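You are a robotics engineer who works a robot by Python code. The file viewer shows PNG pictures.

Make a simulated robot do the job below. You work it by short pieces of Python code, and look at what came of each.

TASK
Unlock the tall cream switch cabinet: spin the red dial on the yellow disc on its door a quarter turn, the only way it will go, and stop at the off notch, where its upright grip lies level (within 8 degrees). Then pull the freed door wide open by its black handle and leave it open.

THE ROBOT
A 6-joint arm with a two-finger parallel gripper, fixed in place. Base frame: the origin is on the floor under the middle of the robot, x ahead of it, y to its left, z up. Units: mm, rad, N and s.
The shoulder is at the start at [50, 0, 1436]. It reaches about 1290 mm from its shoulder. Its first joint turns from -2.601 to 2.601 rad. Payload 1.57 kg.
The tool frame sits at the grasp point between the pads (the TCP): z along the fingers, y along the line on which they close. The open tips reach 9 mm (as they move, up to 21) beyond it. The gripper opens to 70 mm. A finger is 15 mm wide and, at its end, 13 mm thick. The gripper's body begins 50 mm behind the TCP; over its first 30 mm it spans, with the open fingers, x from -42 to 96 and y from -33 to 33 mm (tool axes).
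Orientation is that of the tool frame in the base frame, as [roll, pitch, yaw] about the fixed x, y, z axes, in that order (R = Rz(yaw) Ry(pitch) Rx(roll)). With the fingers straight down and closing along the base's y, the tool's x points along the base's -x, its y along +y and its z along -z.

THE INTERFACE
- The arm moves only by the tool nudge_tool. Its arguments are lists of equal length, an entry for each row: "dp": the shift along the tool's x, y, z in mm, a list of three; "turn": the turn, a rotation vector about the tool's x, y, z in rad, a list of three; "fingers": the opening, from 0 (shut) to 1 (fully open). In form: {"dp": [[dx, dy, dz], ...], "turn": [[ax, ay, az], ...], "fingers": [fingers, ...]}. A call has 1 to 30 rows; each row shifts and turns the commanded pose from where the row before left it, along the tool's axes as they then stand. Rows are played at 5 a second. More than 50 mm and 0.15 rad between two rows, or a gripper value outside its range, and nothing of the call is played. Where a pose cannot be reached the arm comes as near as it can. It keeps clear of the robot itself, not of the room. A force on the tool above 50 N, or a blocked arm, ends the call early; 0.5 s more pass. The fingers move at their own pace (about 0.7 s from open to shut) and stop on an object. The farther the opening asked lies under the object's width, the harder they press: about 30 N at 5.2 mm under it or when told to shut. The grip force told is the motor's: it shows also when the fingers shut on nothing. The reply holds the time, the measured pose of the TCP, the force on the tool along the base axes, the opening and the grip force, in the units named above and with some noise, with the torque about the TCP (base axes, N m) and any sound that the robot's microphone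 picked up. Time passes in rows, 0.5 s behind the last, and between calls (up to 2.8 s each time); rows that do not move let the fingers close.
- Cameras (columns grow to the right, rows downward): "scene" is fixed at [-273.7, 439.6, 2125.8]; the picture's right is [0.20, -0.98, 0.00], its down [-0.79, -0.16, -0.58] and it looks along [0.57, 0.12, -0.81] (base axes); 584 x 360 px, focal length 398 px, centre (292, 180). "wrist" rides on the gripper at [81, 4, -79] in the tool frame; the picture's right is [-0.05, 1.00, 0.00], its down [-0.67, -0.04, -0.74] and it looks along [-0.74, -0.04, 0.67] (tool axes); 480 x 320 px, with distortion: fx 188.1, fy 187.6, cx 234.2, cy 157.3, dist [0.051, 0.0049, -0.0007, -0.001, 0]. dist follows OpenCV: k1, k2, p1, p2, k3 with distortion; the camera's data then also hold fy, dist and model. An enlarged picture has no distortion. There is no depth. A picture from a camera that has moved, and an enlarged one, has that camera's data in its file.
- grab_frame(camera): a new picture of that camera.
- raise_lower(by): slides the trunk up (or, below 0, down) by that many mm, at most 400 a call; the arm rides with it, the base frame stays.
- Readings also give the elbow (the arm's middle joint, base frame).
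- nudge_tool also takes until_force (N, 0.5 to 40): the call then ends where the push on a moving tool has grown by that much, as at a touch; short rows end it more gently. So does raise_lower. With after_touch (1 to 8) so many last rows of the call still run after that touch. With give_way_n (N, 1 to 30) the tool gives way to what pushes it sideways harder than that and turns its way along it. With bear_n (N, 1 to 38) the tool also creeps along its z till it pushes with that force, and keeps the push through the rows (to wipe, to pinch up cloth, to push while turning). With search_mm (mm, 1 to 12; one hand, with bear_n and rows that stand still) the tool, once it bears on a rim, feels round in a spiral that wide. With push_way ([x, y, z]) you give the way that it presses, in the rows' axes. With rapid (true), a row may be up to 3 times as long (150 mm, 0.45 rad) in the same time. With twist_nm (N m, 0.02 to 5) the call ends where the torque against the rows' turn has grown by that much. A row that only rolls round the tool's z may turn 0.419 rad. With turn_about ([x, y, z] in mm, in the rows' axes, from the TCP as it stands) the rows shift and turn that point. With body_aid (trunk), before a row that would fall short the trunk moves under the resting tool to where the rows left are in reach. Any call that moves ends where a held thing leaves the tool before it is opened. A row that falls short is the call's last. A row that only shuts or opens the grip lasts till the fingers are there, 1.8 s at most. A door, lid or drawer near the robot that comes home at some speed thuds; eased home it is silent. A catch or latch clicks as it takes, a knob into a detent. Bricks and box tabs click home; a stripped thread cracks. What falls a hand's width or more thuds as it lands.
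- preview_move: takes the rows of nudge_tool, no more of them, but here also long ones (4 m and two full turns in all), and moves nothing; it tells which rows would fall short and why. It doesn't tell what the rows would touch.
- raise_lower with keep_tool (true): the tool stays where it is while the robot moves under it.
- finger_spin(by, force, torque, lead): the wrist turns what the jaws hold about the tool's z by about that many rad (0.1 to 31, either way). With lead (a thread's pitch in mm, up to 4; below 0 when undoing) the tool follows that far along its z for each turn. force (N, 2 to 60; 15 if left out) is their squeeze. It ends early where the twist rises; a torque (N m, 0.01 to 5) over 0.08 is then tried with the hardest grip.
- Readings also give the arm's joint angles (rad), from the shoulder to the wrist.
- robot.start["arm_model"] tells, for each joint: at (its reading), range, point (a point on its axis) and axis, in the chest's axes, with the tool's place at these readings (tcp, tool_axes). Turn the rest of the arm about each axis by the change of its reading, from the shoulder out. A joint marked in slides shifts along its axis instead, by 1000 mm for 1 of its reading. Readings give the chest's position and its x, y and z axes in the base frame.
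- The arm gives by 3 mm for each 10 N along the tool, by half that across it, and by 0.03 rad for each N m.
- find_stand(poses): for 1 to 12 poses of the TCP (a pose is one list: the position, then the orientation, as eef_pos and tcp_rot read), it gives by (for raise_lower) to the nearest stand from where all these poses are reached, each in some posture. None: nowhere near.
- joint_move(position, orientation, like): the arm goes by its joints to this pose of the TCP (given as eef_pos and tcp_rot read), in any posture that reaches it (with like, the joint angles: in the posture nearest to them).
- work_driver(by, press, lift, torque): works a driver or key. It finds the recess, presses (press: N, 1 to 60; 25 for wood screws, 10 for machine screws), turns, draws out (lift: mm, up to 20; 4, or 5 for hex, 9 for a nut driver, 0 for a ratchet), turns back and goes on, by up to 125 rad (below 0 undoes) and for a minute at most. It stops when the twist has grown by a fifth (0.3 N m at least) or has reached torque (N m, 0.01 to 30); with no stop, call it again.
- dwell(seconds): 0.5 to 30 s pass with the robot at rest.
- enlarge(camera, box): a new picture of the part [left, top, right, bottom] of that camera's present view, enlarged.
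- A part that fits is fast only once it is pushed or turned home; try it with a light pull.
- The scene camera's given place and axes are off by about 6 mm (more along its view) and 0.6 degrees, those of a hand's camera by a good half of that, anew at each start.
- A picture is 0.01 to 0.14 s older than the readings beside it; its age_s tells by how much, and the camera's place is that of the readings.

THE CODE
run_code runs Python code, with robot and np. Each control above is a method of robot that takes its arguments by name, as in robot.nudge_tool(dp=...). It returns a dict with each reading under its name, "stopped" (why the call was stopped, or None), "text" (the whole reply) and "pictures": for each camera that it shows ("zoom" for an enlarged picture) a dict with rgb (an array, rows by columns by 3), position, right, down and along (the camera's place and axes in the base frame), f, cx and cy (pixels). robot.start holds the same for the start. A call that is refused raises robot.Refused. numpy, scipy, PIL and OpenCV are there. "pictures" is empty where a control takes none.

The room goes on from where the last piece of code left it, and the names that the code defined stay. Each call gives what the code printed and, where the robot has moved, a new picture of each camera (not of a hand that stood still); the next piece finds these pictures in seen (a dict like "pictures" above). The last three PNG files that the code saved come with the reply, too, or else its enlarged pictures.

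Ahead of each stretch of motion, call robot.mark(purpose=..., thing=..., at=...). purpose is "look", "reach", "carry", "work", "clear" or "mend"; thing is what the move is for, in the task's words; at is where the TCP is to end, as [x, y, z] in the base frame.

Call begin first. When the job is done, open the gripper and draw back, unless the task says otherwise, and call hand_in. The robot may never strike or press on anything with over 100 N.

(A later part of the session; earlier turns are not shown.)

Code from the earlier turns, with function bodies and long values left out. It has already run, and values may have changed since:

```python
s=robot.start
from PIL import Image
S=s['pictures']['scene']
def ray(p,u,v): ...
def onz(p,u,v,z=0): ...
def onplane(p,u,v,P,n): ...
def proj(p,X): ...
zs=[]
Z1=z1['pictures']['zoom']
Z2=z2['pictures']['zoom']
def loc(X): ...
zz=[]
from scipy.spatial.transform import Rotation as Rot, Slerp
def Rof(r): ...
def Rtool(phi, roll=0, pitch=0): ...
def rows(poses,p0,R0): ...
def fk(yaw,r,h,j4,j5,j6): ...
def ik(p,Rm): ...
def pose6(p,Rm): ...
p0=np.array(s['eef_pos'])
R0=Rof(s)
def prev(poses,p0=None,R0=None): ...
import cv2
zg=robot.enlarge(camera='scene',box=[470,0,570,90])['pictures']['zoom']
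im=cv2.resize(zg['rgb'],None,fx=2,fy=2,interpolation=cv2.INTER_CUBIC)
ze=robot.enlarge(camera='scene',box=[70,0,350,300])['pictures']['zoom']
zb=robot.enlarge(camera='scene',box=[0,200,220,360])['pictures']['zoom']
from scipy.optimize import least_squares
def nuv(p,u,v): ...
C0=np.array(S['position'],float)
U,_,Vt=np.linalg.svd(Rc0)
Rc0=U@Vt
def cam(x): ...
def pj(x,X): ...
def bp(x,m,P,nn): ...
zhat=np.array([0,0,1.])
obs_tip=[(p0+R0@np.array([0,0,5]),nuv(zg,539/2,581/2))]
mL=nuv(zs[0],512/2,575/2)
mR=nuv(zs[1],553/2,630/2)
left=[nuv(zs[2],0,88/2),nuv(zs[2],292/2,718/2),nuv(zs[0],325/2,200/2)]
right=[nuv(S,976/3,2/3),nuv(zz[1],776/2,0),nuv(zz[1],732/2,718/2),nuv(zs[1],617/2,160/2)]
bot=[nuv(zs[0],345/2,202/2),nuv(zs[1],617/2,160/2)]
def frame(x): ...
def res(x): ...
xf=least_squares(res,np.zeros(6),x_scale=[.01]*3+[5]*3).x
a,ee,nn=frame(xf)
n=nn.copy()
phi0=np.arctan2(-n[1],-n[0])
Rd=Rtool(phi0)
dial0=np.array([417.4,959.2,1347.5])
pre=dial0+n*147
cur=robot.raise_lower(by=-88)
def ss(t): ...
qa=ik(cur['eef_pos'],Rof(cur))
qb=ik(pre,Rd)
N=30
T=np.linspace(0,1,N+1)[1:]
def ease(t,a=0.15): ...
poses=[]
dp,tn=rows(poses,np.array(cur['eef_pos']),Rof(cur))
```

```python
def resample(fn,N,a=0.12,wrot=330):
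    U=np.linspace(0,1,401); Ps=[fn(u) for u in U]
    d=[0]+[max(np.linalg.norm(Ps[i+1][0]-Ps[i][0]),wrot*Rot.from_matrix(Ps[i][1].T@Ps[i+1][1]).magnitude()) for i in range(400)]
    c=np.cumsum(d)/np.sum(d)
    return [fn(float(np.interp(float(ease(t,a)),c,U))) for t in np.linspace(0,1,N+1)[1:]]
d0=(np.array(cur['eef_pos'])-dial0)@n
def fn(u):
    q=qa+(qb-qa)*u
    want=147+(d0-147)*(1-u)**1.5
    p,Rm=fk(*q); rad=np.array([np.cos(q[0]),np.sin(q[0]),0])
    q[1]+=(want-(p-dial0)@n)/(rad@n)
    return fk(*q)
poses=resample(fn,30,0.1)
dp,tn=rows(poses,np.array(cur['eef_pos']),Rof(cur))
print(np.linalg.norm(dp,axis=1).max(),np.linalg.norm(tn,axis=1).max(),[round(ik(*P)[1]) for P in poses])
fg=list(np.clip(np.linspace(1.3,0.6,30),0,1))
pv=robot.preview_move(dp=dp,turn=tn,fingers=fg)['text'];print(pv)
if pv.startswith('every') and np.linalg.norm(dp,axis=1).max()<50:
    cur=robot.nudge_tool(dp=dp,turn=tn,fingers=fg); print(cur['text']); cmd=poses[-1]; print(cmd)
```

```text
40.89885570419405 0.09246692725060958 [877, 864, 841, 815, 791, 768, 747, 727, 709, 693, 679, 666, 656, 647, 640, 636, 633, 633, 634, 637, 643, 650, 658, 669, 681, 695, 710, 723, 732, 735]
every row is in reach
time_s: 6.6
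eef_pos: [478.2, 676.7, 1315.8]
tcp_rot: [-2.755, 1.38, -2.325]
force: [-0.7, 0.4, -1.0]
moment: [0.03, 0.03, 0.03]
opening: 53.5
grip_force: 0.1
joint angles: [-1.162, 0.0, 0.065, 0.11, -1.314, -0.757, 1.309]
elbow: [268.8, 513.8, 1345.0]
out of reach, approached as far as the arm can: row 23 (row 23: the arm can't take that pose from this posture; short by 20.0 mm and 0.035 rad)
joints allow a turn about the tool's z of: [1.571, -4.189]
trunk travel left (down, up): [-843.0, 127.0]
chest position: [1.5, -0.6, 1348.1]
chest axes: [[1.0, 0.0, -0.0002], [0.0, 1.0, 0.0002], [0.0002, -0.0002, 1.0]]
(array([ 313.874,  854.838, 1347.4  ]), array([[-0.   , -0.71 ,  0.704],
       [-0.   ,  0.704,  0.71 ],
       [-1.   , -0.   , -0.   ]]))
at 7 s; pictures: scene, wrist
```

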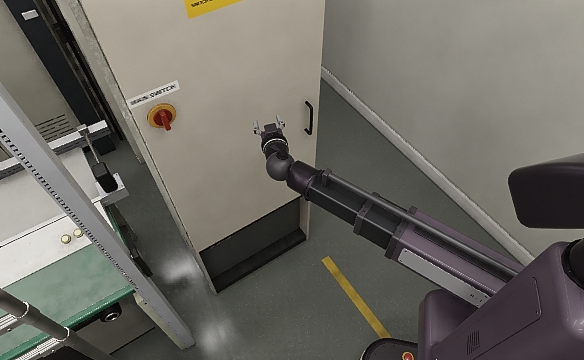

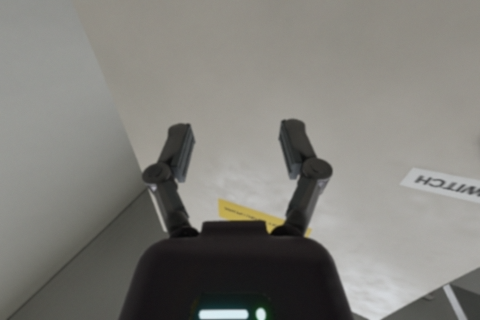

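```python
for i in (21,22,23): print(poses[i][0],ik(*poses[i]))
print(cur['eef_pos'],ik(cur['eef_pos'],Rof(cur)))
print(Rot.from_matrix(poses[22][1].T@Rof(cur)).as_rotvec(), np.array(cur['eef_pos'])-poses[22][0])
print(robot.preview_move(dp=[[0,0,0]],turn=[[0,0,0]],fingers=[0.75])['text'])
print({k:v for k,v in cur.items() if k not in('text','pictures')})
```

```text
[ 490.528  659.504 1312.27 ] [   1.14   649.593 1347.4     -1.296   -0.77     1.29 ]
[ 464.481  690.29  1319.082] [   1.183  658.448 1347.4     -1.343   -0.74     1.338]
[ 438.017  720.832 1325.355] [   1.224  669.003 1347.4     -1.389   -0.712    1.384]
[478.2, 676.7, 1315.8] [   1.161  655.666 1348.488   -1.311   -0.754    1.307]
[ 0.029  0.026 -0.004] [ 13.719 -13.59   -3.282]
every row is in reach
{'stopped': None, 'time_s': 6.6, 'eef_pos': [478.2, 676.7, 1315.8], 'tcp_rot': [-2.755, 1.38, -2.325], 'force': [-0.7, 0.4, -1.0], 'moment': [0.03, 0.03, 0.03], 'opening': 53.5, 'grip_force': 0.1, 'joint angles': [-1.162, 0.0, 0.065, 0.11, -1.314, -0.757, 1.309], 'elbow': [268.8, 513.8, 1345.0], 'out of reach, approached as far as the arm can': "row 23 (row 23: the arm can't take that pose from this posture; short by 20.0 mm and 0.035 rad)", "joints allow a turn about the tool's z of": [1.571, -4.189], 'trunk travel left (down, up)': [-843.0, 127.0], 'chest position': [1.5, -0.6, 1348.1], 'chest axes': [[1.0, 0.0, -0.0002], [0.0, 1.0, 0.0002], [0.0002, -0.0002, 1.0]]}
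at 7 s; pictures: scene, wrist
```

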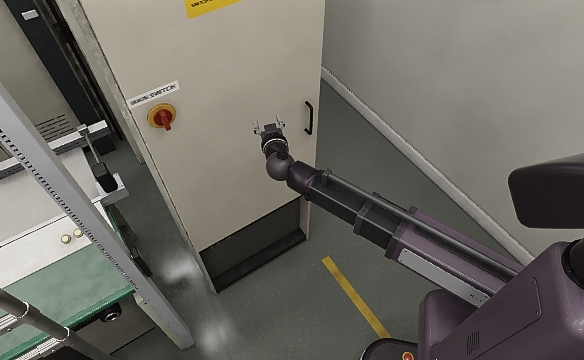

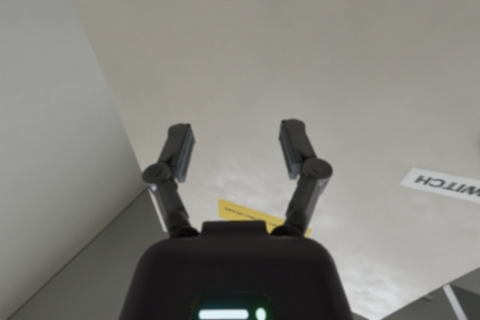

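```python
def qcur(r):
    q=ik(r['eef_pos'],Rof(r)); j=r['joint angles']
    qj=np.array([-j[0],q[1],q[2],j[4],j[5],j[6]])
    return q,qj
qa,qj=qcur(cur); print(qa,qj)
qa=(qa+qj)/2
qb=ik(pre,Rd); qb[2]=qa[2]
pa,Ra=fk(*qa)
poses=resample(lambda u: fk(*(qa+(qb-qa)*u)),9,0.25)
dp,tn=rows(poses,pa,Ra)
print(np.linalg.norm(dp,axis=1).max(),[round(float((p-dial0)@n)) for p,_ in poses])
fg=list(np.linspace(0.74,0.6,9))
pv=robot.preview_move(dp=dp,turn=tn,fingers=fg)['text'];print(pv)
if pv.startswith('every'):
    cur=robot.nudge_tool(dp=dp,turn=tn,fingers=fg); print(cur['text']); print(poses[-1][0],qb,qcur(cur))
```

```text
[   1.161  655.666 1348.488   -1.311   -0.754    1.307] [   1.162  655.666 1348.488   -1.314   -0.757    1.309]
36.37191433796589 [156, 152, 147, 144, 142, 142, 144, 146, 147]
would fall short: row 6 (row 6: the arm can't take that pose from this posture; short by 37.0 mm and 0.052 rad; no clear posture reaches the last pose from here; with body_aid the robot looks for a place from which the rows are in reach)
at 7 s; pictures: scene, wrist
```

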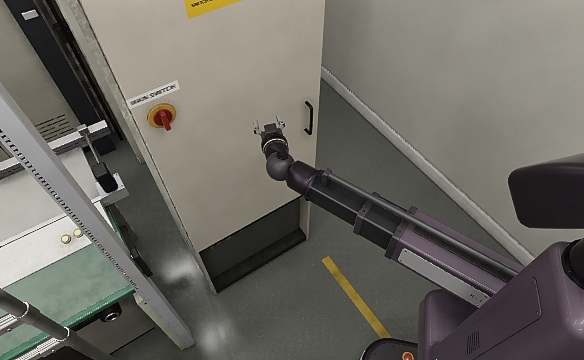

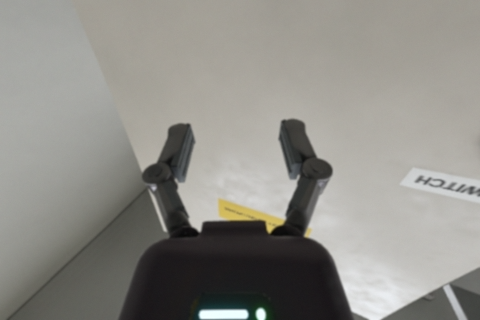

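```python
def pvw(dp,tn):
    t=robot.preview_move(dp=dp,turn=tn,fingers=[0.6]*len(dp))['text']
    return t
for dz in np.arange(-4,4.1,0.5):
    qq=qb.copy(); qq[2]+=dz
    P=[fk(*(qa+(qq-qa)*float(ease(t,0.25)))) for t in np.linspace(0,1,10)[1:]]
    print(dz,pvw(*rows(P,pa,Ra))[:130])
for dz in np.arange(-4,4.1,0.5):
    print(dz,pvw(*rows([(pa+[0,0,dz],Ra)],pa,Ra))[:120])
```

```text
-4.0 every row is in reach
-3.5 every row is in reach
-3.0 every row is in reach
-2.5 every row is in reach
-2.0 every row is in reach
-1.5 every row is in reach
-1.0 every row is in reach
-0.5 every row is in reach
0.0 every row is in reach
0.5 every row is in reach
1.0 every row is in reach
1.5 would fall short: row 8 (row 8: the arm can't take that pose from this posture; short by 17.0 mm and 0.017 rad; no clear posture r
2.0 would fall short: row 8 (row 8: the arm can't take that pose from this posture; short by 25.0 mm and 0.035 rad; no clear posture r
2.5 would fall short: row 7 (row 7: the arm can't take that pose from this posture; short by 24.0 mm and 0.035 rad; no clear posture r
3.0 would fall short: row 6 (row 6: the arm can't take that pose from this posture; short by 13.0 mm and 0.017 rad; no clear posture r
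3.5 would fall short: row 6 (row 6: the arm can't take that pose from this posture; short by 25.0 mm and 0.035 rad; no clear posture r
4.0 would fall short: row 4 (row 4: the arm can't take that pose from this posture; short by 13.0 mm and 0.017 rad; no clear posture r
-4.0 every row is in reach
-3.5 every row is in reach
-3.0 every row is in reach
-2.5 every row is in reach
-2.0 every row is in reach
-1.5 every row is in reach
-1.0 every row is in reach
-0.5 every row is in reach
0.0 every row is in reach
0.5 every row is in reach
1.0 every row is in reach
1.5 every row is in reach
2.0 every row is in reach
2.5 would fall short: row 1 (row 1: the arm can't take that pose from this posture; short by 3.0 mm and 0.0 rad; no clear po
3.0 would fall short: row 1 (row 1: the arm can't take that pose from this posture; short by 3.0 mm and 0.0 rad; no clear po
3.5 would fall short: row 1 (row 1: the arm can't take that pose from this posture; short by 4.0 mm and 0.0 rad; no clear po
4.0 would fall short: row 1 (row 1: the arm can't take that pose from this posture; short by 4.0 mm and 0.0 rad; no clear po
at 7 s; pictures: scene, wrist
```

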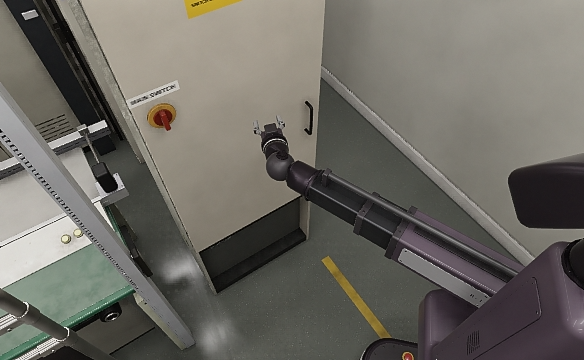

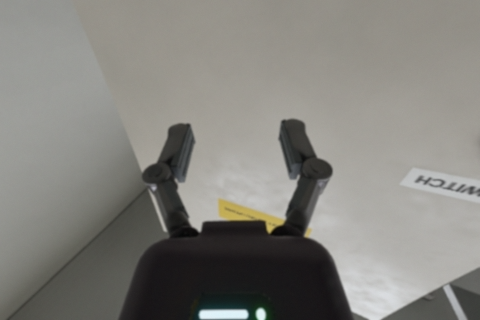

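```python
def band(make,lo=-14,hi=14,step=1.0):
    ok=[dz for dz in np.arange(lo,hi+.01,step) if pvw(*make(dz)).startswith('every')]
    return ok
def mk(dz):
    P=[fk(*(qa+(qb-qa)*float(ease(t,0.25))+np.array([0,0,dz*min(1,t*2),0,0,0]))) for t in np.linspace(0,1,10)[1:]]
    return rows(P,pa,Ra)
ok=band(mk); print(ok)
dz=(min(ok)+max(ok))/2
dp,tn=mk(dz)
cur=robot.nudge_tool(dp=dp,turn=tn,fingers=fg); print(cur['text']); print(pre,qb,qcur(cur))
```

```text
[np.float64(-4.0), np.float64(-3.0), np.float64(-2.0), np.float64(-1.0), np.float64(0.0), np.float64(1.0)]
time_s: 9.1
eef_pos: [315.2, 855.9, 1348.5]
tcp_rot: [-1.229, 1.57, -0.441]
force: [-0.5, -0.1, 0.2]
moment: [0.02, 0.06, 0.0]
opening: 41.9
grip_force: 0.0
joint angles: [-1.386, 0.0, 0.106, 0.15, -1.573, -0.597, 1.571]
elbow: [165.2, 625.7, 1347.5]
joints allow a turn about the tool's z of: [1.396, -4.538]
trunk travel left (down, up): [-843.0, 127.0]
chest position: [0.9, -0.2, 1348.1]
chest axes: [[1.0, 0.0, 0.0003], [0.0, 1.0, -0.0002], [-0.0003, 0.0002, 1.0]]
[ 313.874  854.838 1347.5  ] [   1.389  734.82  1348.488   -1.571   -0.6      1.571] (array([   1.388,  736.253, 1348.45 ,   -1.571,   -0.6  ,    1.57 ]), array([   1.386,  736.253, 1348.45 ,   -1.573,   -0.597,    1.571]))
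at 9 s; pictures: scene, wrist
```

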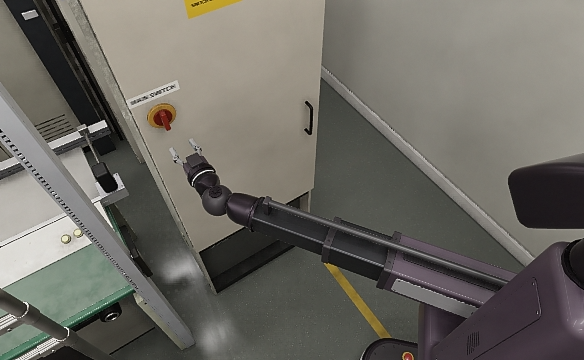

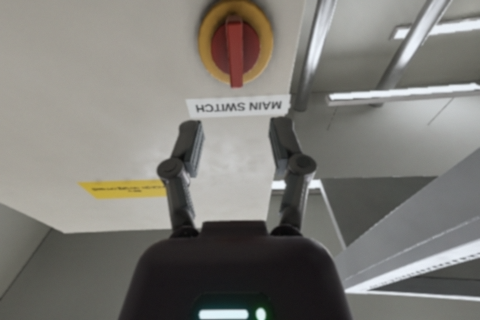

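```python
W1=seen['wrist']; c1=cur
w1=robot.enlarge(camera='wrist',box=[160,0,320,125])['pictures']['zoom']
print({k:v for k,v in w1.items() if k!='rgb'},w1['rgb'].shape)
Image.fromarray(cv2.resize(w1['rgb'],None,fx=2.5,fy=2.5,interpolation=cv2.INTER_CUBIC)).save('w1.png')
s1=robot.enlarge(camera='scene',box=[135,95,225,185])['pictures']['zoom']
print({k:v for k,v in s1.items() if k!='rgb'})
Image.fromarray(cv2.resize(s1['rgb'],None,fx=2.5,fy=2.5,interpolation=cv2.INTER_CUBIC)).save('s1.png')
wf=robot.enlarge(camera='wrist',box=[160,100,320,200])['pictures']['zoom']
print({k:v for k,v in wf.items() if k!='rgb'},wf['rgb'].shape)
Image.fromarray(cv2.resize(wf['rgb'],None,fx=2.5,fy=2.5,interpolation=cv2.INTER_CUBIC)).save('wf.png')
```

```text
{'position': array([ 256.3,  803.2, 1267.8]), 'right': array([-0.709,  0.704,  0.051]), 'down': array([-0.501, -0.553,  0.666]), 'along': array([0.497, 0.446, 0.744]), 'f': 501.1, 'cx': 224.5, 'cy': 405.1, 'age_s': 0.112} (320, 480, 3)
{'position': array([-273.7,  439.6, 2125.8]), 'right': array([ 0.203, -0.979,  0.   ]), 'down': array([-0.795, -0.164, -0.585]), 'along': array([ 0.572,  0.118, -0.811]), 'f': 1594.0, 'cx': 740.0, 'cy': 340.0, 'age_s': 0.122}
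{'position': array([ 256.3,  803.2, 1267.8]), 'right': array([-0.709,  0.704,  0.051]), 'down': array([-0.501, -0.553,  0.666]), 'along': array([0.497, 0.446, 0.744]), 'f': 569.6, 'cx': 222.6, 'cy': 181.7, 'age_s': 0.112} (320, 480, 3)
at 9 s; pictures: w1.png, s1.png, wf.png
```

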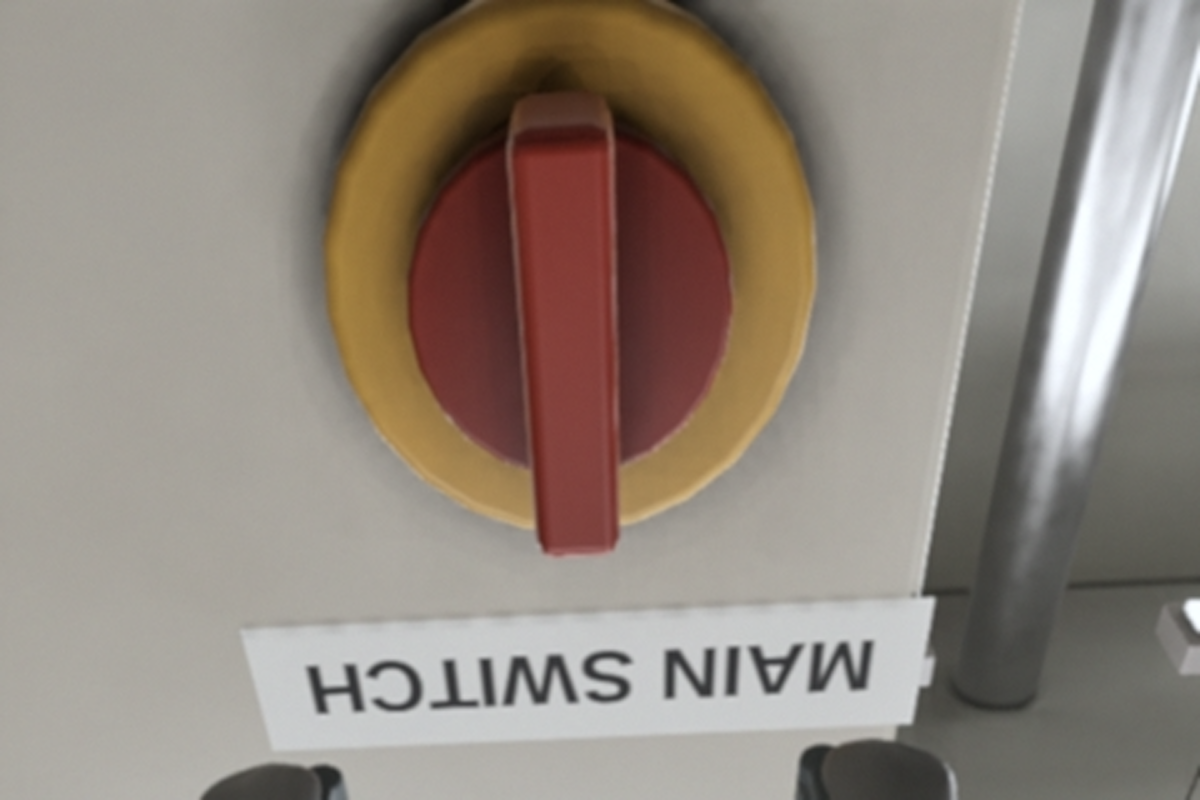

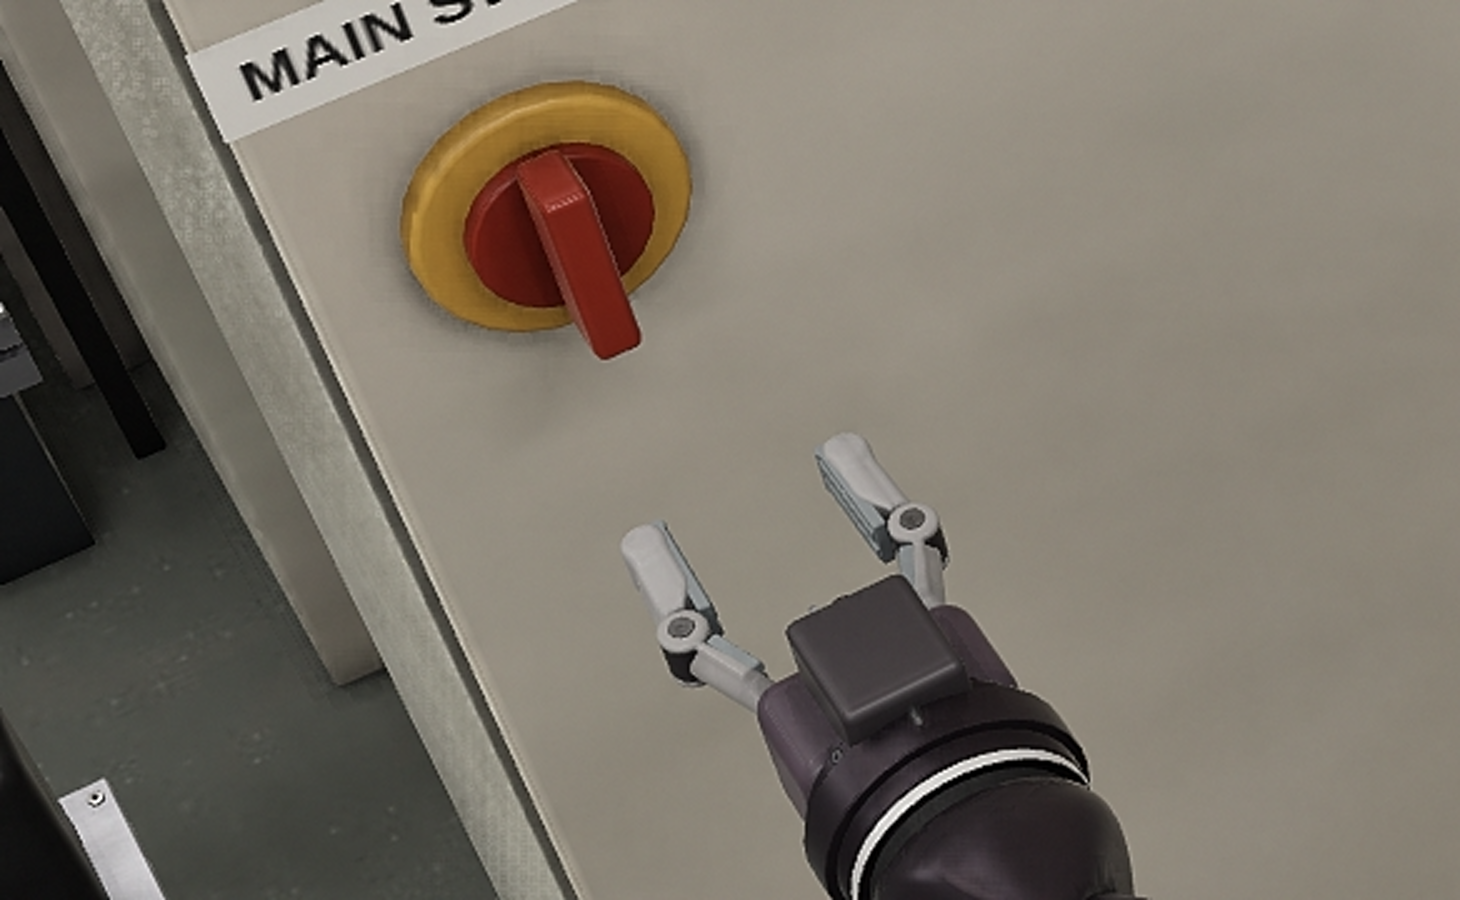

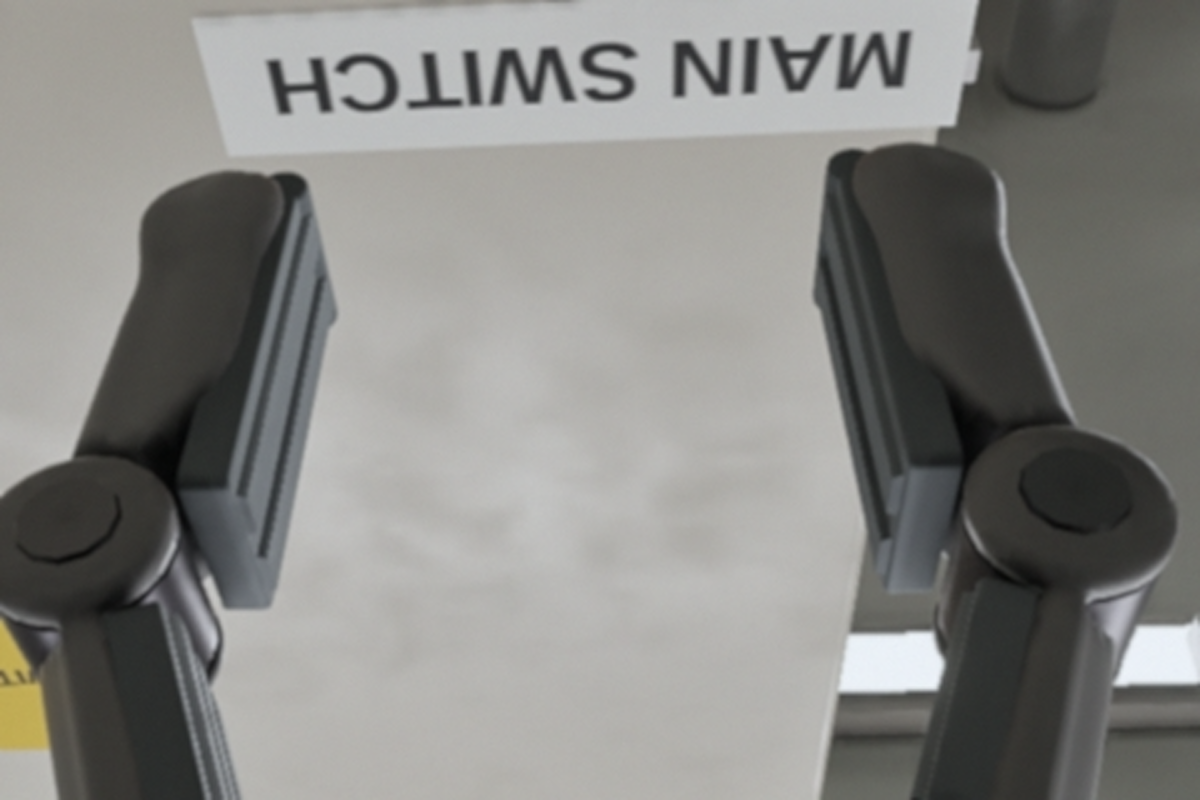

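```python
def camw(p,x):
    Rc=np.c_[p['right'],p['down'],p['along']]; U,_,Vt=np.linalg.svd(Rc); Rc=U@Vt
    return Rc@Rot.from_rotvec(x[:3]).as_matrix(), np.array(p['position'])+Rc@x[3:6]
def pjw(p,x,X):
    Rc,C=camw(p,x); d=Rc.T@(np.array(X)-C); return d[:2]/d[2]
pc=np.array(c1['eef_pos']);Rc1=Rof(c1)
k=2.5
pairs=dict(lab_br=(nuv(Z1,359,85),nuv(w1,241/k,630/k)),lab_tr=(nuv(Z1,347,45),nuv(w1,273/k,750/k)),lab_bl=(nuv(s1,229/k,143/k),nuv(w1,936/k,597/k)),lab_tl=(nuv(s1,187/k,56/k),nuv(w1,913/k,722/k)),
 g_top=(nuv(zz[0],613/2,310/2),nuv(w1,578/k,552/k)),g_bot=(nuv(zz[0],714/2,580/2),nuv(w1,561/k,143/k)))
names=list(pairs)
def resb(v):
    x=v[:6]; xw=v[6:12]; ky,kz,kx=v[12:15]; X=v[15:].reshape(-1,3)
    r=list(res(x)[:-1])+[res(x)[-1]/2]+list(xw[:3]/0.004)+list(xw[3:]/2.0)
    for i,nm in enumerate(names):
        r+=list((pj(x,X[i])-pairs[nm][0])/0.0005)+list((pjw(w1,xw,X[i])-pairs[nm][1])/0.002)
    # knuckle caps: -x side seen by the scene camera, +x side by the wrist camera
    for sg,ms,mw in ((1,nuv(s1,681/k,628/k),nuv(wf,1076/k,490/k)),(-1,nuv(s1,912/k,518/k),nuv(wf,67/k,517/k))):
        r+=list((pj(x,pc+Rc1@np.array([-kx,sg*ky,kz]))-ms)/0.0005)+list((pjw(w1,xw,pc+Rc1@np.array([kx,sg*ky,kz]))-mw)/0.003)
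    r.append((kx-9)/2)
    r.append((X[0,2]-X[2,2])/0.5); r.append((X[1,2]-X[3,2])/0.5)
    r+=list((X[4,:2]-X[5,:2])/0.7)+list((X[0,:2]-X[1,:2])/0.7)
    return np.array(r)
v0=np.r_[xf,np.zeros(6),35,-20,9,np.tile(dial0,len(names))]
sol=least_squares(resb,v0,x_scale=[.01]*3+[5]*3+[.01]*3+[5]*(6+3*len(names)))
v=sol.x; print(v[:15]); print(np.round(sol.fun,1))
X=v[15:].reshape(-1,3)
for nm,Xi in zip(names,X): print(nm,Xi,Rc1.T@(Xi-pc))
xs=v[:6];xw=v[6:12]
ed=(X[0]+X[1]-X[2]-X[3]);print('label heading',np.degrees(np.arctan2(ed[1],ed[0]))+90)
def bpw(p,x,m,P,nn):
    Rc,C=camw(p,x); d=Rc@np.r_[m,1]; return C+d*((P-C)@nn)/(d@nn)
Pd=X[:4].mean(0)
def circ(Q):
    A=np.c_[2*Q[:,0],2*Q[:,1],np.ones(len(Q))]; b=(Q[:,:2]**2).sum(1); c=np.linalg.lstsq(A,b,rcond=None)[0]; return c[0],c[1],np.sqrt(c[2]+c[0]**2+c[1]**2)
redw=[(409,300),(425,210),(470,155),(660,148),(712,205),(733,305),(715,380),(670,440),(480,447),(430,385)]
reds=[(773,330),(760,385),(715,445),(600,497),(540,496),(480,470),(445,425),(768,290)]
for off in (8,10,12,14,16,18):
    Qw=np.array([Rc1.T@(bpw(w1,xw,nuv(w1,u/k,vv/k),Pd+n*off,n)-pc) for u,vv in redw])
    Qs=np.array([Rc1.T@(bp(xs,nuv(zz[0],u/2,vv/2),Pd+n*off,n)-pc) for u,vv in reds])
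    print(off,np.array(circ(Qw)),np.array(circ(Qs)),Qw[:,2].mean())
for uv in ((300,175),(845,150)):
    print('tip',Rc1.T@(bpw(w1,xw,nuv(wf,uv[0]/k,uv[1]/k),pc+Rc1@[7.5,0,0],Rc1[:,0])-pc))
```

```text
[  0.009   0.      0.005  -0.368   1.894   1.575  -0.001  -0.002  -0.001
  -1.261   1.881   2.295  31.759 -21.48    8.95 ]
[ 1.2  0.   0.6 -0.1  0.5  0.4 -0.1 -0.2 -0.  -0.   0.1 -0.1  0.   0.3
 -0.2 -1.8 -0.3 -0.5 -0.2 -0.6  0.9  1.1  0.3 -0.1  0.2 -0.3  0.3  0.2
  0.3 -0.1 -0.5  0.4 -0.6  0.2 -0.4  0.2 -0.5  0.2  0.4  0.1  0.4  0.1
  0.2 -0.5  0.2 -0.2 -0.4 -0.7 -0.1 -0.7  0.1  0.5 -0.1  0.8 -0.   0.2
  0.2  0.4  0.2 -0.2  0. ]
lab_br [ 469.926  913.015 1405.662] [-57.07  -69.453 149.629]
lab_tr [ 470.071  913.007 1435.637] [-87.045 -69.585 149.734]
lab_bl [ 370.594 1011.376 1405.568] [-57.081  70.338 149.307]
lab_tl [ 370.655 1011.772 1435.547] [-87.06   70.551 149.638]
g_top [ 396.079  937.884 1374.146] [-25.616   0.463 115.17 ]
g_bot [ 395.811  937.752 1317.019] [ 31.511   0.602 114.873]
label heading 45.2347343005824
8 [ 1.554  0.486 26.52 ] [ 7.587 -0.152 26.119] 141.55720763078378
10 [ 2.246  0.511 26.28 ] [ 5.738  0.142 26.057] 139.55699058413316
12 [ 2.938  0.536 26.039] [ 3.888  0.436 25.996] 137.55677353748268
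14 [ 3.629  0.561 25.798] [ 2.038  0.73  25.935] 135.5565564908321
16 [ 4.321  0.586 25.557] [ 0.189  1.024 25.873] 133.55633944418145
18 [ 5.013  0.611 25.317] [-1.661  1.318 25.812] 131.55612239753094
tip [  7.5   -21.544  15.56 ]
tip [ 7.5   22.655 15.785]
at 9 s; pictures: none, as the robot has not moved
```

```python
G=pc+Rc1@np.array([3.1,0.5,126.0])   # middle of the grip
Hw=1348.45
def aim(G,phi,back,roll=0):
    pitch=np.arcsin((Hw-G[2])/(186.1+back)); Rm=Rtool(phi,roll,pitch); return G-Rm[:,2]*back,Rm
def line(pa,Ra,pb,Rb,N,a=0.3):
    sl=Slerp([0,1],Rot.from_matrix([Ra,Rb])); out=[]
    for t in np.linspace(0,1,N+1)[1:]:
        u=float(np.clip(ease(t,a),0,1)); out.append((pa+(pb-pa)*u,sl(u).as_matrix()))
    return out
pf,Rf=aim(G,phi0,13.5)
pm=pf-Rf[:,2]*32; pm[2]=pf[2]
robot.mark(purpose='reach',thing='red dial',at=pf.tolist())
P=line(pc,Rc1,pm,Rf,6)
dp,tn=rows(P,pc,Rc1)
pv=pvw(dp,tn);print(pv,pf,pm,ik(pm,Rf))
if pv.startswith('every'):
    cur=robot.nudge_tool(dp=dp,turn=tn,fingers=list(np.linspace(0.58,0.48,6))); print(cur['text'])
    c2=cur
    w2=robot.enlarge(camera='wrist',box=[150,20,330,170])['pictures']['zoom']
    Image.fromarray(cv2.resize(w2['rgb'],None,fx=2.5,fy=2.5,interpolation=cv2.INTER_CUBIC)).save('w2.png')
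    s2=robot.enlarge(camera='scene',box=[135,95,205,165])['pictures']['zoom']
    Image.fromarray(cv2.resize(s2['rgb'],None,fx=2.5,fy=2.5,interpolation=cv2.INTER_CUBIC)).save('s2.png')
```

```text
every row is in reach [ 394.205  935.995 1345.637] [ 371.671  913.28  1345.637] [   1.331  804.096 1348.45    -1.542   -0.542    1.546]
time_s: 10.9
eef_pos: [370.9, 912.3, 1345.5]
tcp_rot: [2.919, 1.559, -2.575]
force: [-0.1, 0.2, -0.1]
moment: [-0.06, -0.03, 0.01]
opening: 33.5
grip_force: 0.0
joint angles: [-1.332, 0.0, 0.141, 0.183, -1.55, -0.541, 1.555]
elbow: [215.0, 685.8, 1349.0]
joints allow a turn about the tool's z of: [0.0, 0.0]
trunk travel left (down, up): [-843.0, 127.0]
chest position: [1.1, -0.3, 1348.3]
chest axes: [[1.0, 0.0, 0.0001], [0.0, 1.0, -0.0001], [-0.0001, 0.0001, 1.0]]
at 11 s; pictures: scene, wrist, w2.png, s2.png
```

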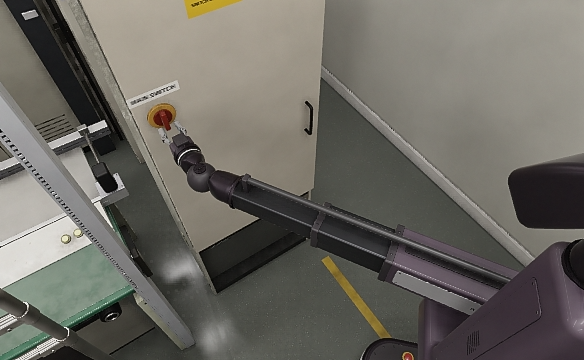

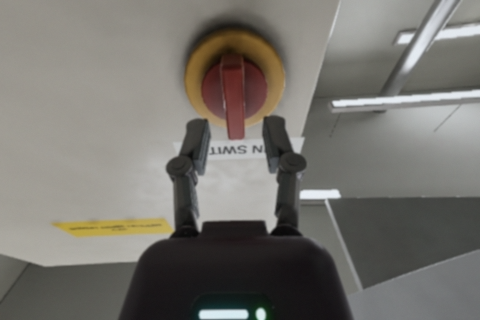

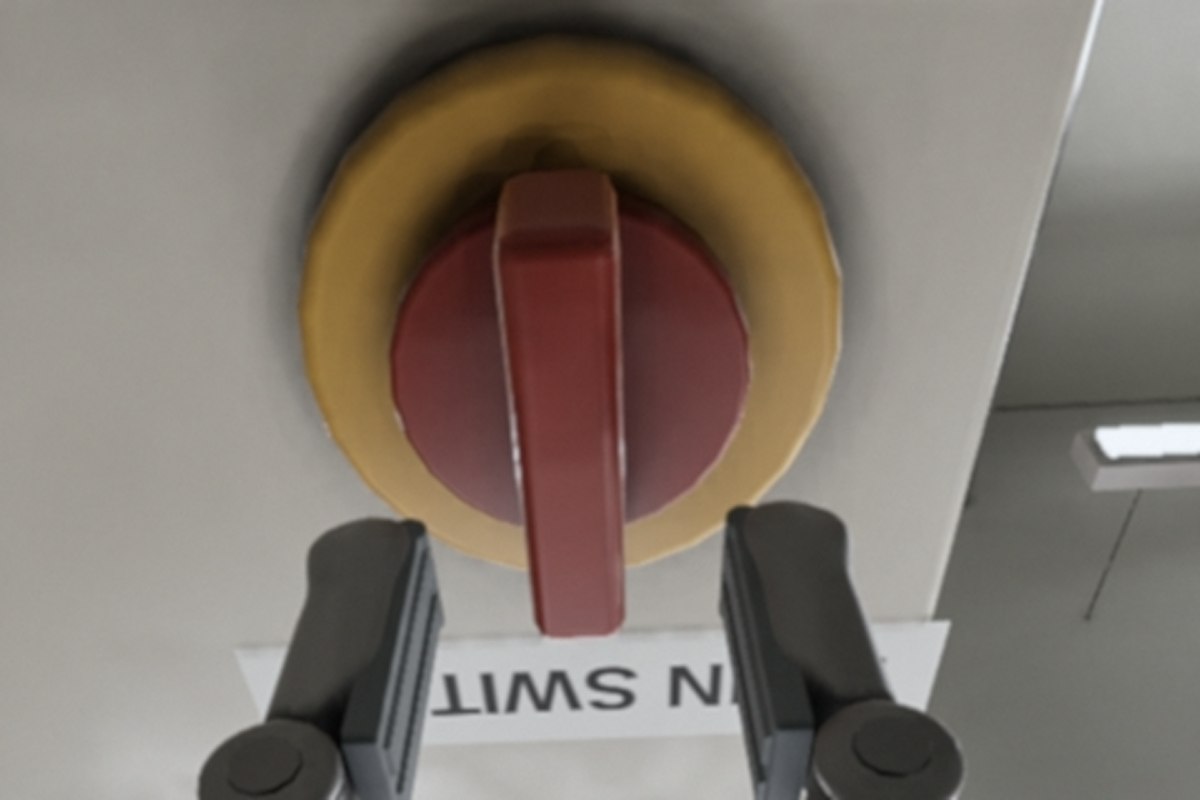

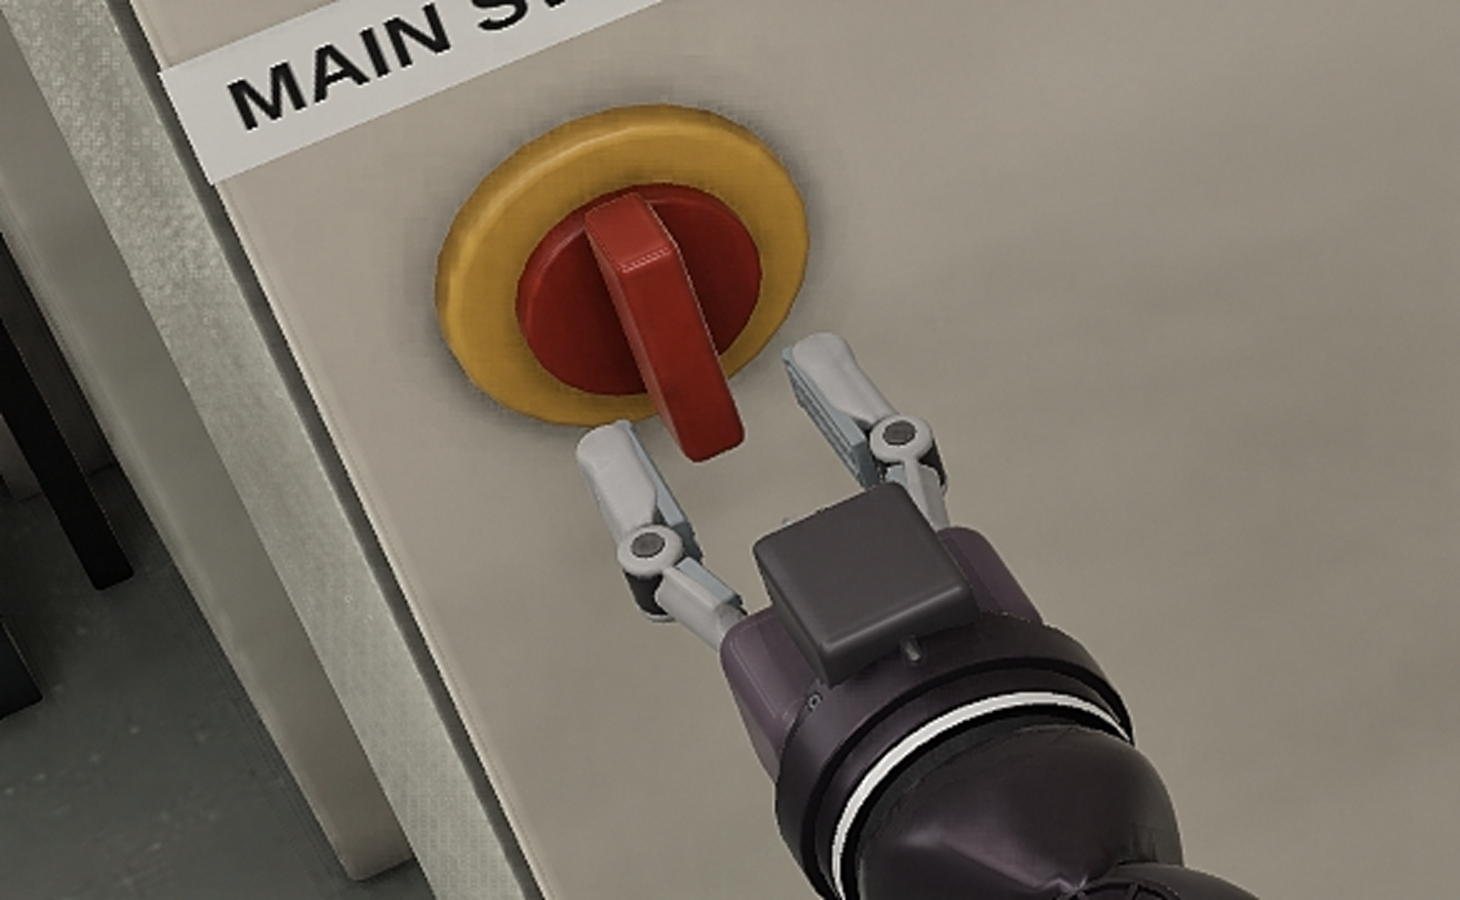

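```python
p2=np.array(c2['eef_pos']);R2=Rof(c2)
add=dict(lab_br=nuv(w2,235/k,650/k),lab_bl=nuv(w2,951/k,620/k),g_top=nuv(w2,580/k,632/k),g_bot=nuv(w2,557/k,252/k))
def resb2(v):
    r=list(resb(v[:-2])); x=v[:6]; xw=v[6:12]; kx=v[14]; ky,kz=v[-2:]; X=v[15:-2].reshape(-1,3)
    for nm,m in add.items(): r+=list((pjw(w2,xw,X[names.index(nm)])-m)/0.003)
    for sg,ms,mw in ((1,nuv(s2,648/k,545/k),nuv(w2,894/k,748/k)),(-1,nuv(s2,899/k,433/k),nuv(w2,265/k,766/k))):
        r+=list((pj(x,p2+R2@np.array([-kx,sg*ky,kz]))-ms)/0.0005)+list((pjw(w2,xw,p2+R2@np.array([kx,sg*ky,kz]))-mw)/0.003)
    return np.array(r)
sol=least_squares(resb2,np.r_[v,28,-20],x_scale=[.01]*3+[5]*3+[.01]*3+[5]*(8+3*len(names)))
v2=sol.x; print(v2[:15],v2[-2:],np.abs(sol.fun).max())
X=v2[15:-2].reshape(-1,3); xs=v2[:6]; xw=v2[6:12]; Pd=X[:4].mean(0)
for nm,Xi in zip(names,X): print(nm,Xi,R2.T@(Xi-p2))
redw2=[(391,360),(405,290),(450,232),(660,210),(720,265),(749,345),(740,425),(715,465),(665,508),(470,505),(425,460),(400,415)]
for off in (11,12,13,14):
    Qw=np.array([R2.T@(bpw(w2,xw,nuv(w2,u/k,vv/k),Pd+n*off,n)-p2) for u,vv in redw2])
    Qs=np.array([R2.T@(bp(xs,nuv(zz[0],u/2,vv/2),Pd+n*off,n)-p2) for u,vv in reds])
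    print(off,np.array(circ(Qw)),np.array(circ(Qs)),Qw[:,2].mean())
for uv in ((420,522),(735,507)):
    print('tip',R2.T@(bpw(w2,xw,nuv(w2,uv[0]/k,uv[1]/k),p2+R2@[7.5,0,0],R2[:,0])-p2))
print(band(lambda dz: ([[-dz,0,32]],[[0,0,0]]),-6,6,0.5))
print(band(lambda dz: ([[-dz,0,32]]+[[0,0,0]]*8,[[0,0,0]]+[[0,0,-0.2]]*8),-6,6,0.5))
```

```text
[  0.008   0.001   0.003   1.368   4.15   -0.667  -0.004  -0.003  -0.003
  -1.533   1.472   2.031  31.686 -21.782   9.197] [ 27.302 -21.241] 2.029114935565346
lab_br [ 469.158  911.421 1405.171] [-60.639 -70.204  67.899]
lab_tr [ 469.299  911.505 1435.035] [-90.503 -70.167  67.715]
lab_bl [ 370.496 1009.699 1405.043] [-60.151  69.053  68.159]
lab_tl [ 370.554 1010.128 1434.913] [-90.023  69.392  68.16 ]
g_top [ 395.821  936.469 1373.571] [-28.47   -0.59   34.384]
g_bot [ 395.375  936.219 1316.887] [28.216 -0.597 34.546]
11 [-1.007 -0.764 26.203] [ 1.413 -0.904 25.937] 57.84239887041108
12 [-0.438 -0.731 26.012] [ 0.499 -0.751 25.906] 56.848828525666185
13 [ 0.13  -0.698 25.822] [-0.416 -0.597 25.875] 55.855258180921226
14 [ 0.698 -0.665 25.631] [-1.331 -0.444 25.845] 54.86168783617646
tip [  7.5   -17.089  14.949]
tip [ 7.5   17.981 15.25 ]
[np.float64(-5.5), np.float64(-5.0), np.float64(-4.5), np.float64(-4.0), np.float64(-3.5), np.float64(-3.0), np.float64(-2.5), np.float64(-2.0), np.float64(-1.5), np.float64(-1.0), np.float64(-0.5), np.float64(0.0), np.float64(0.5), np.float64(1.0)]
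[np.float64(-4.0), np.float64(-3.5), np.float64(-3.0), np.float64(-2.5), np.float64(-2.0), np.float64(-1.5), np.float64(-1.0), np.float64(-0.5), np.float64(0.0), np.float64(0.5), np.float64(1.0)]
at 11 s; pictures: scene, wrist
```

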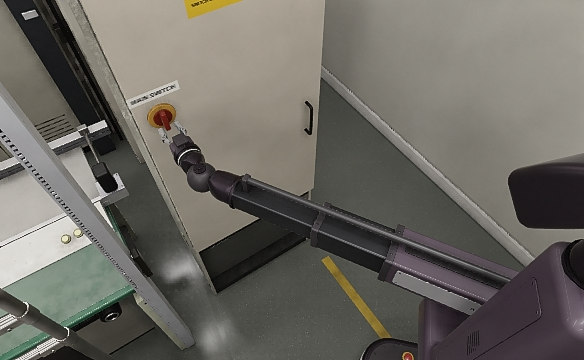

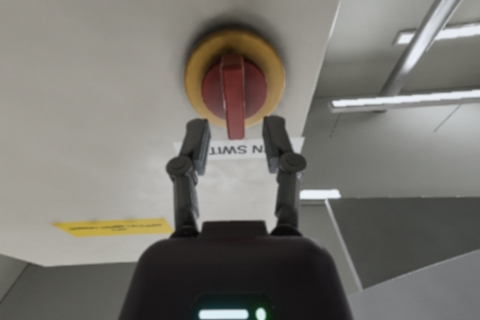

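```python
w=np.array([0.15,0.3,0.3,0.17,0.08])
dp=[[0.7*a_,-0.7*a_,33.5*a_] for a_ in w]+[[0,0,0]]
cur=robot.nudge_tool(dp=dp,turn=[[0,0,0]]*6,fingers=[0.46,0.42,0.38,0.34,0.3,0.0]); print(cur['text'])
c3=cur
w3=robot.enlarge(camera='wrist',box=[150,40,330,190])['pictures']['zoom']
Image.fromarray(cv2.resize(w3['rgb'],None,fx=2,fy=2,interpolation=cv2.INTER_CUBIC)).save('w3.png')
s3=robot.enlarge(camera='scene',box=[135,95,205,155])['pictures']['zoom']
Image.fromarray(cv2.resize(s3['rgb'],None,fx=2,fy=2,interpolation=cv2.INTER_CUBIC)).save('s3.png')
```

```text
time_s: 12.5
eef_pos: [396.0, 935.3, 1344.8]
tcp_rot: [3.014, 1.56, -2.478]
force: [0.0, -0.7, -0.6]
moment: [-0.13, 0.09, 0.01]
opening: 13.9
grip_force: 29.8
joint angles: [-1.309, 0.0, 0.155, 0.197, -1.546, -0.52, 1.552]
elbow: [237.2, 707.0, 1345.9]
joints allow a turn about the tool's z of: [1.396, -4.538]
trunk travel left (down, up): [-843.0, 127.0]
chest position: [-0.2, -1.0, 1346.3]
chest axes: [[1.0, 0.0, 0.0002], [0.0, 1.0, 0.0], [-0.0002, 0.0, 1.0]]
at 13 s; pictures: scene, wrist, w3.png, s3.png
```

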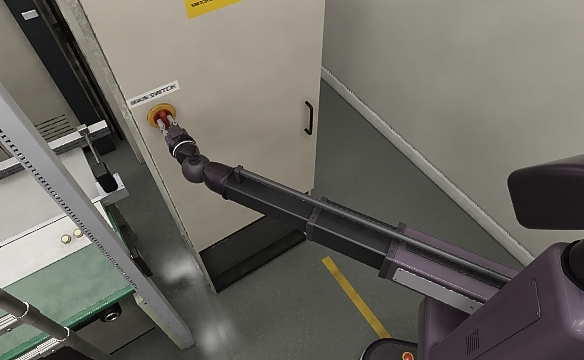

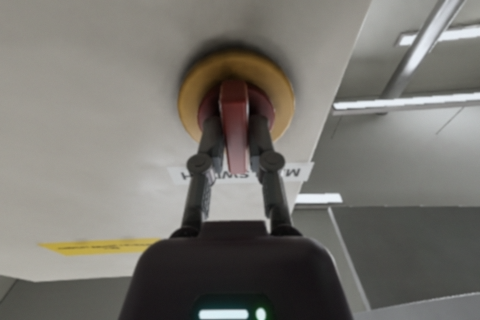

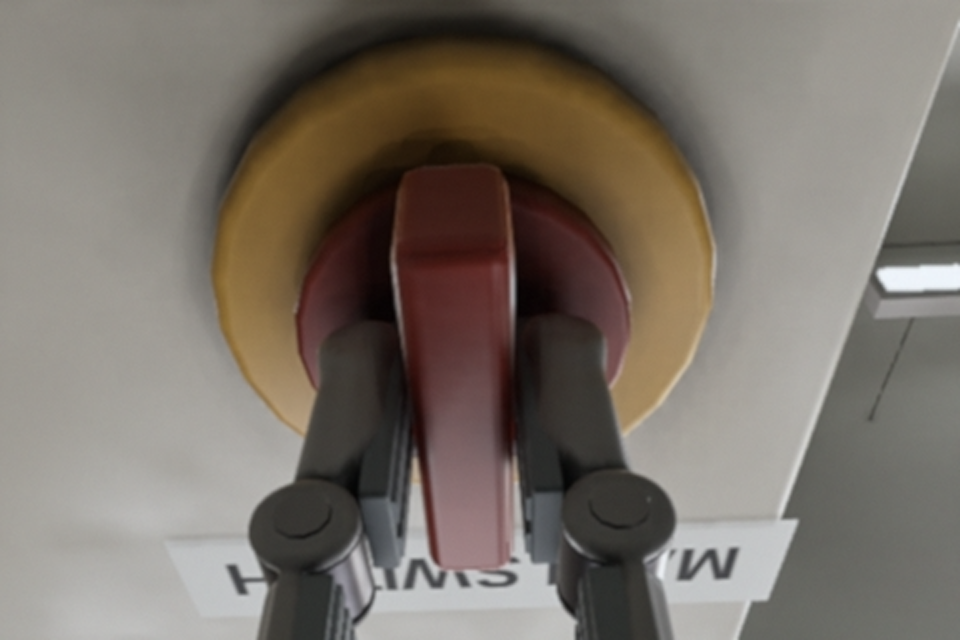

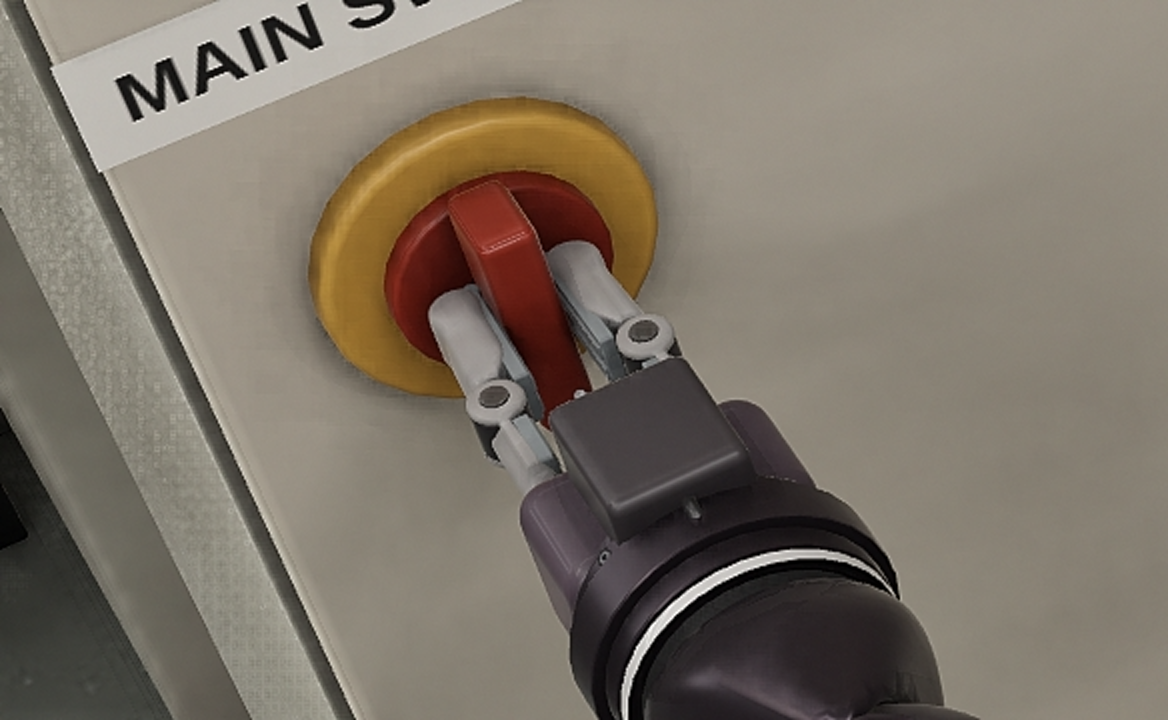

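```python
robot.mark(purpose='work',thing='red dial',at=cur['eef_pos'])
an=[0.03,0.04,0.04,0.04,0.04,0.05,0.05,0.06]
cur=robot.nudge_tool(dp=[[0,0,0]]*len(an),turn=[[0,0,-a_] for a_ in an],fingers=[0]*len(an),twist_nm=0.45); print(cur['text'])
def mom(r): return Rof(r).T@np.array(r['moment']), Rof(r).T@np.array(r['force'])
print(mom(cur))
def look(wb=[150,40,330,190],sb=[135,95,205,155]):
    global wz,sz
    wz=robot.enlarge(camera='wrist',box=wb)['pictures']['zoom']
    Image.fromarray(cv2.resize(wz['rgb'],None,fx=2,fy=2,interpolation=cv2.INTER_CUBIC)).save('w3.png')
    sz=robot.enlarge(camera='scene',box=sb)['pictures']['zoom']
    Image.fromarray(cv2.resize(sz['rgb'],None,fx=2,fy=2,interpolation=cv2.INTER_CUBIC)).save('s3.png')
look()
```

```text
time_s: 13.7
eef_pos: [396.0, 935.3, 1344.8]
tcp_rot: [-1.781, 1.512, -0.993]
force: [0.5, -0.2, 1.3]
moment: [0.22, 0.33, -0.04]
opening: 13.9
grip_force: 30.4
joint angles: [-1.311, 0.0, 0.155, 0.197, -1.546, -0.522, 1.494]
elbow: [237.2, 707.0, 1345.9]
joints allow a turn about the tool's z of: [1.396, -4.363]
trunk travel left (down, up): [-842.0, 128.0]
chest position: [-0.2, -1.1, 1346.3]
chest axes: [[1.0, 0.0, 0.0001], [0.0, 1.0, 0.0001], [-0.0001, -0.0001, 1.0]]
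stopped in row 4: the torque grew by the amount asked; the commanded pose is now the measured one
(array([0.031, 0.079, 0.39 ]), array([-1.272, -0.569,  0.195]))
at 14 s; pictures: scene, wrist, w3.png, s3.png
```

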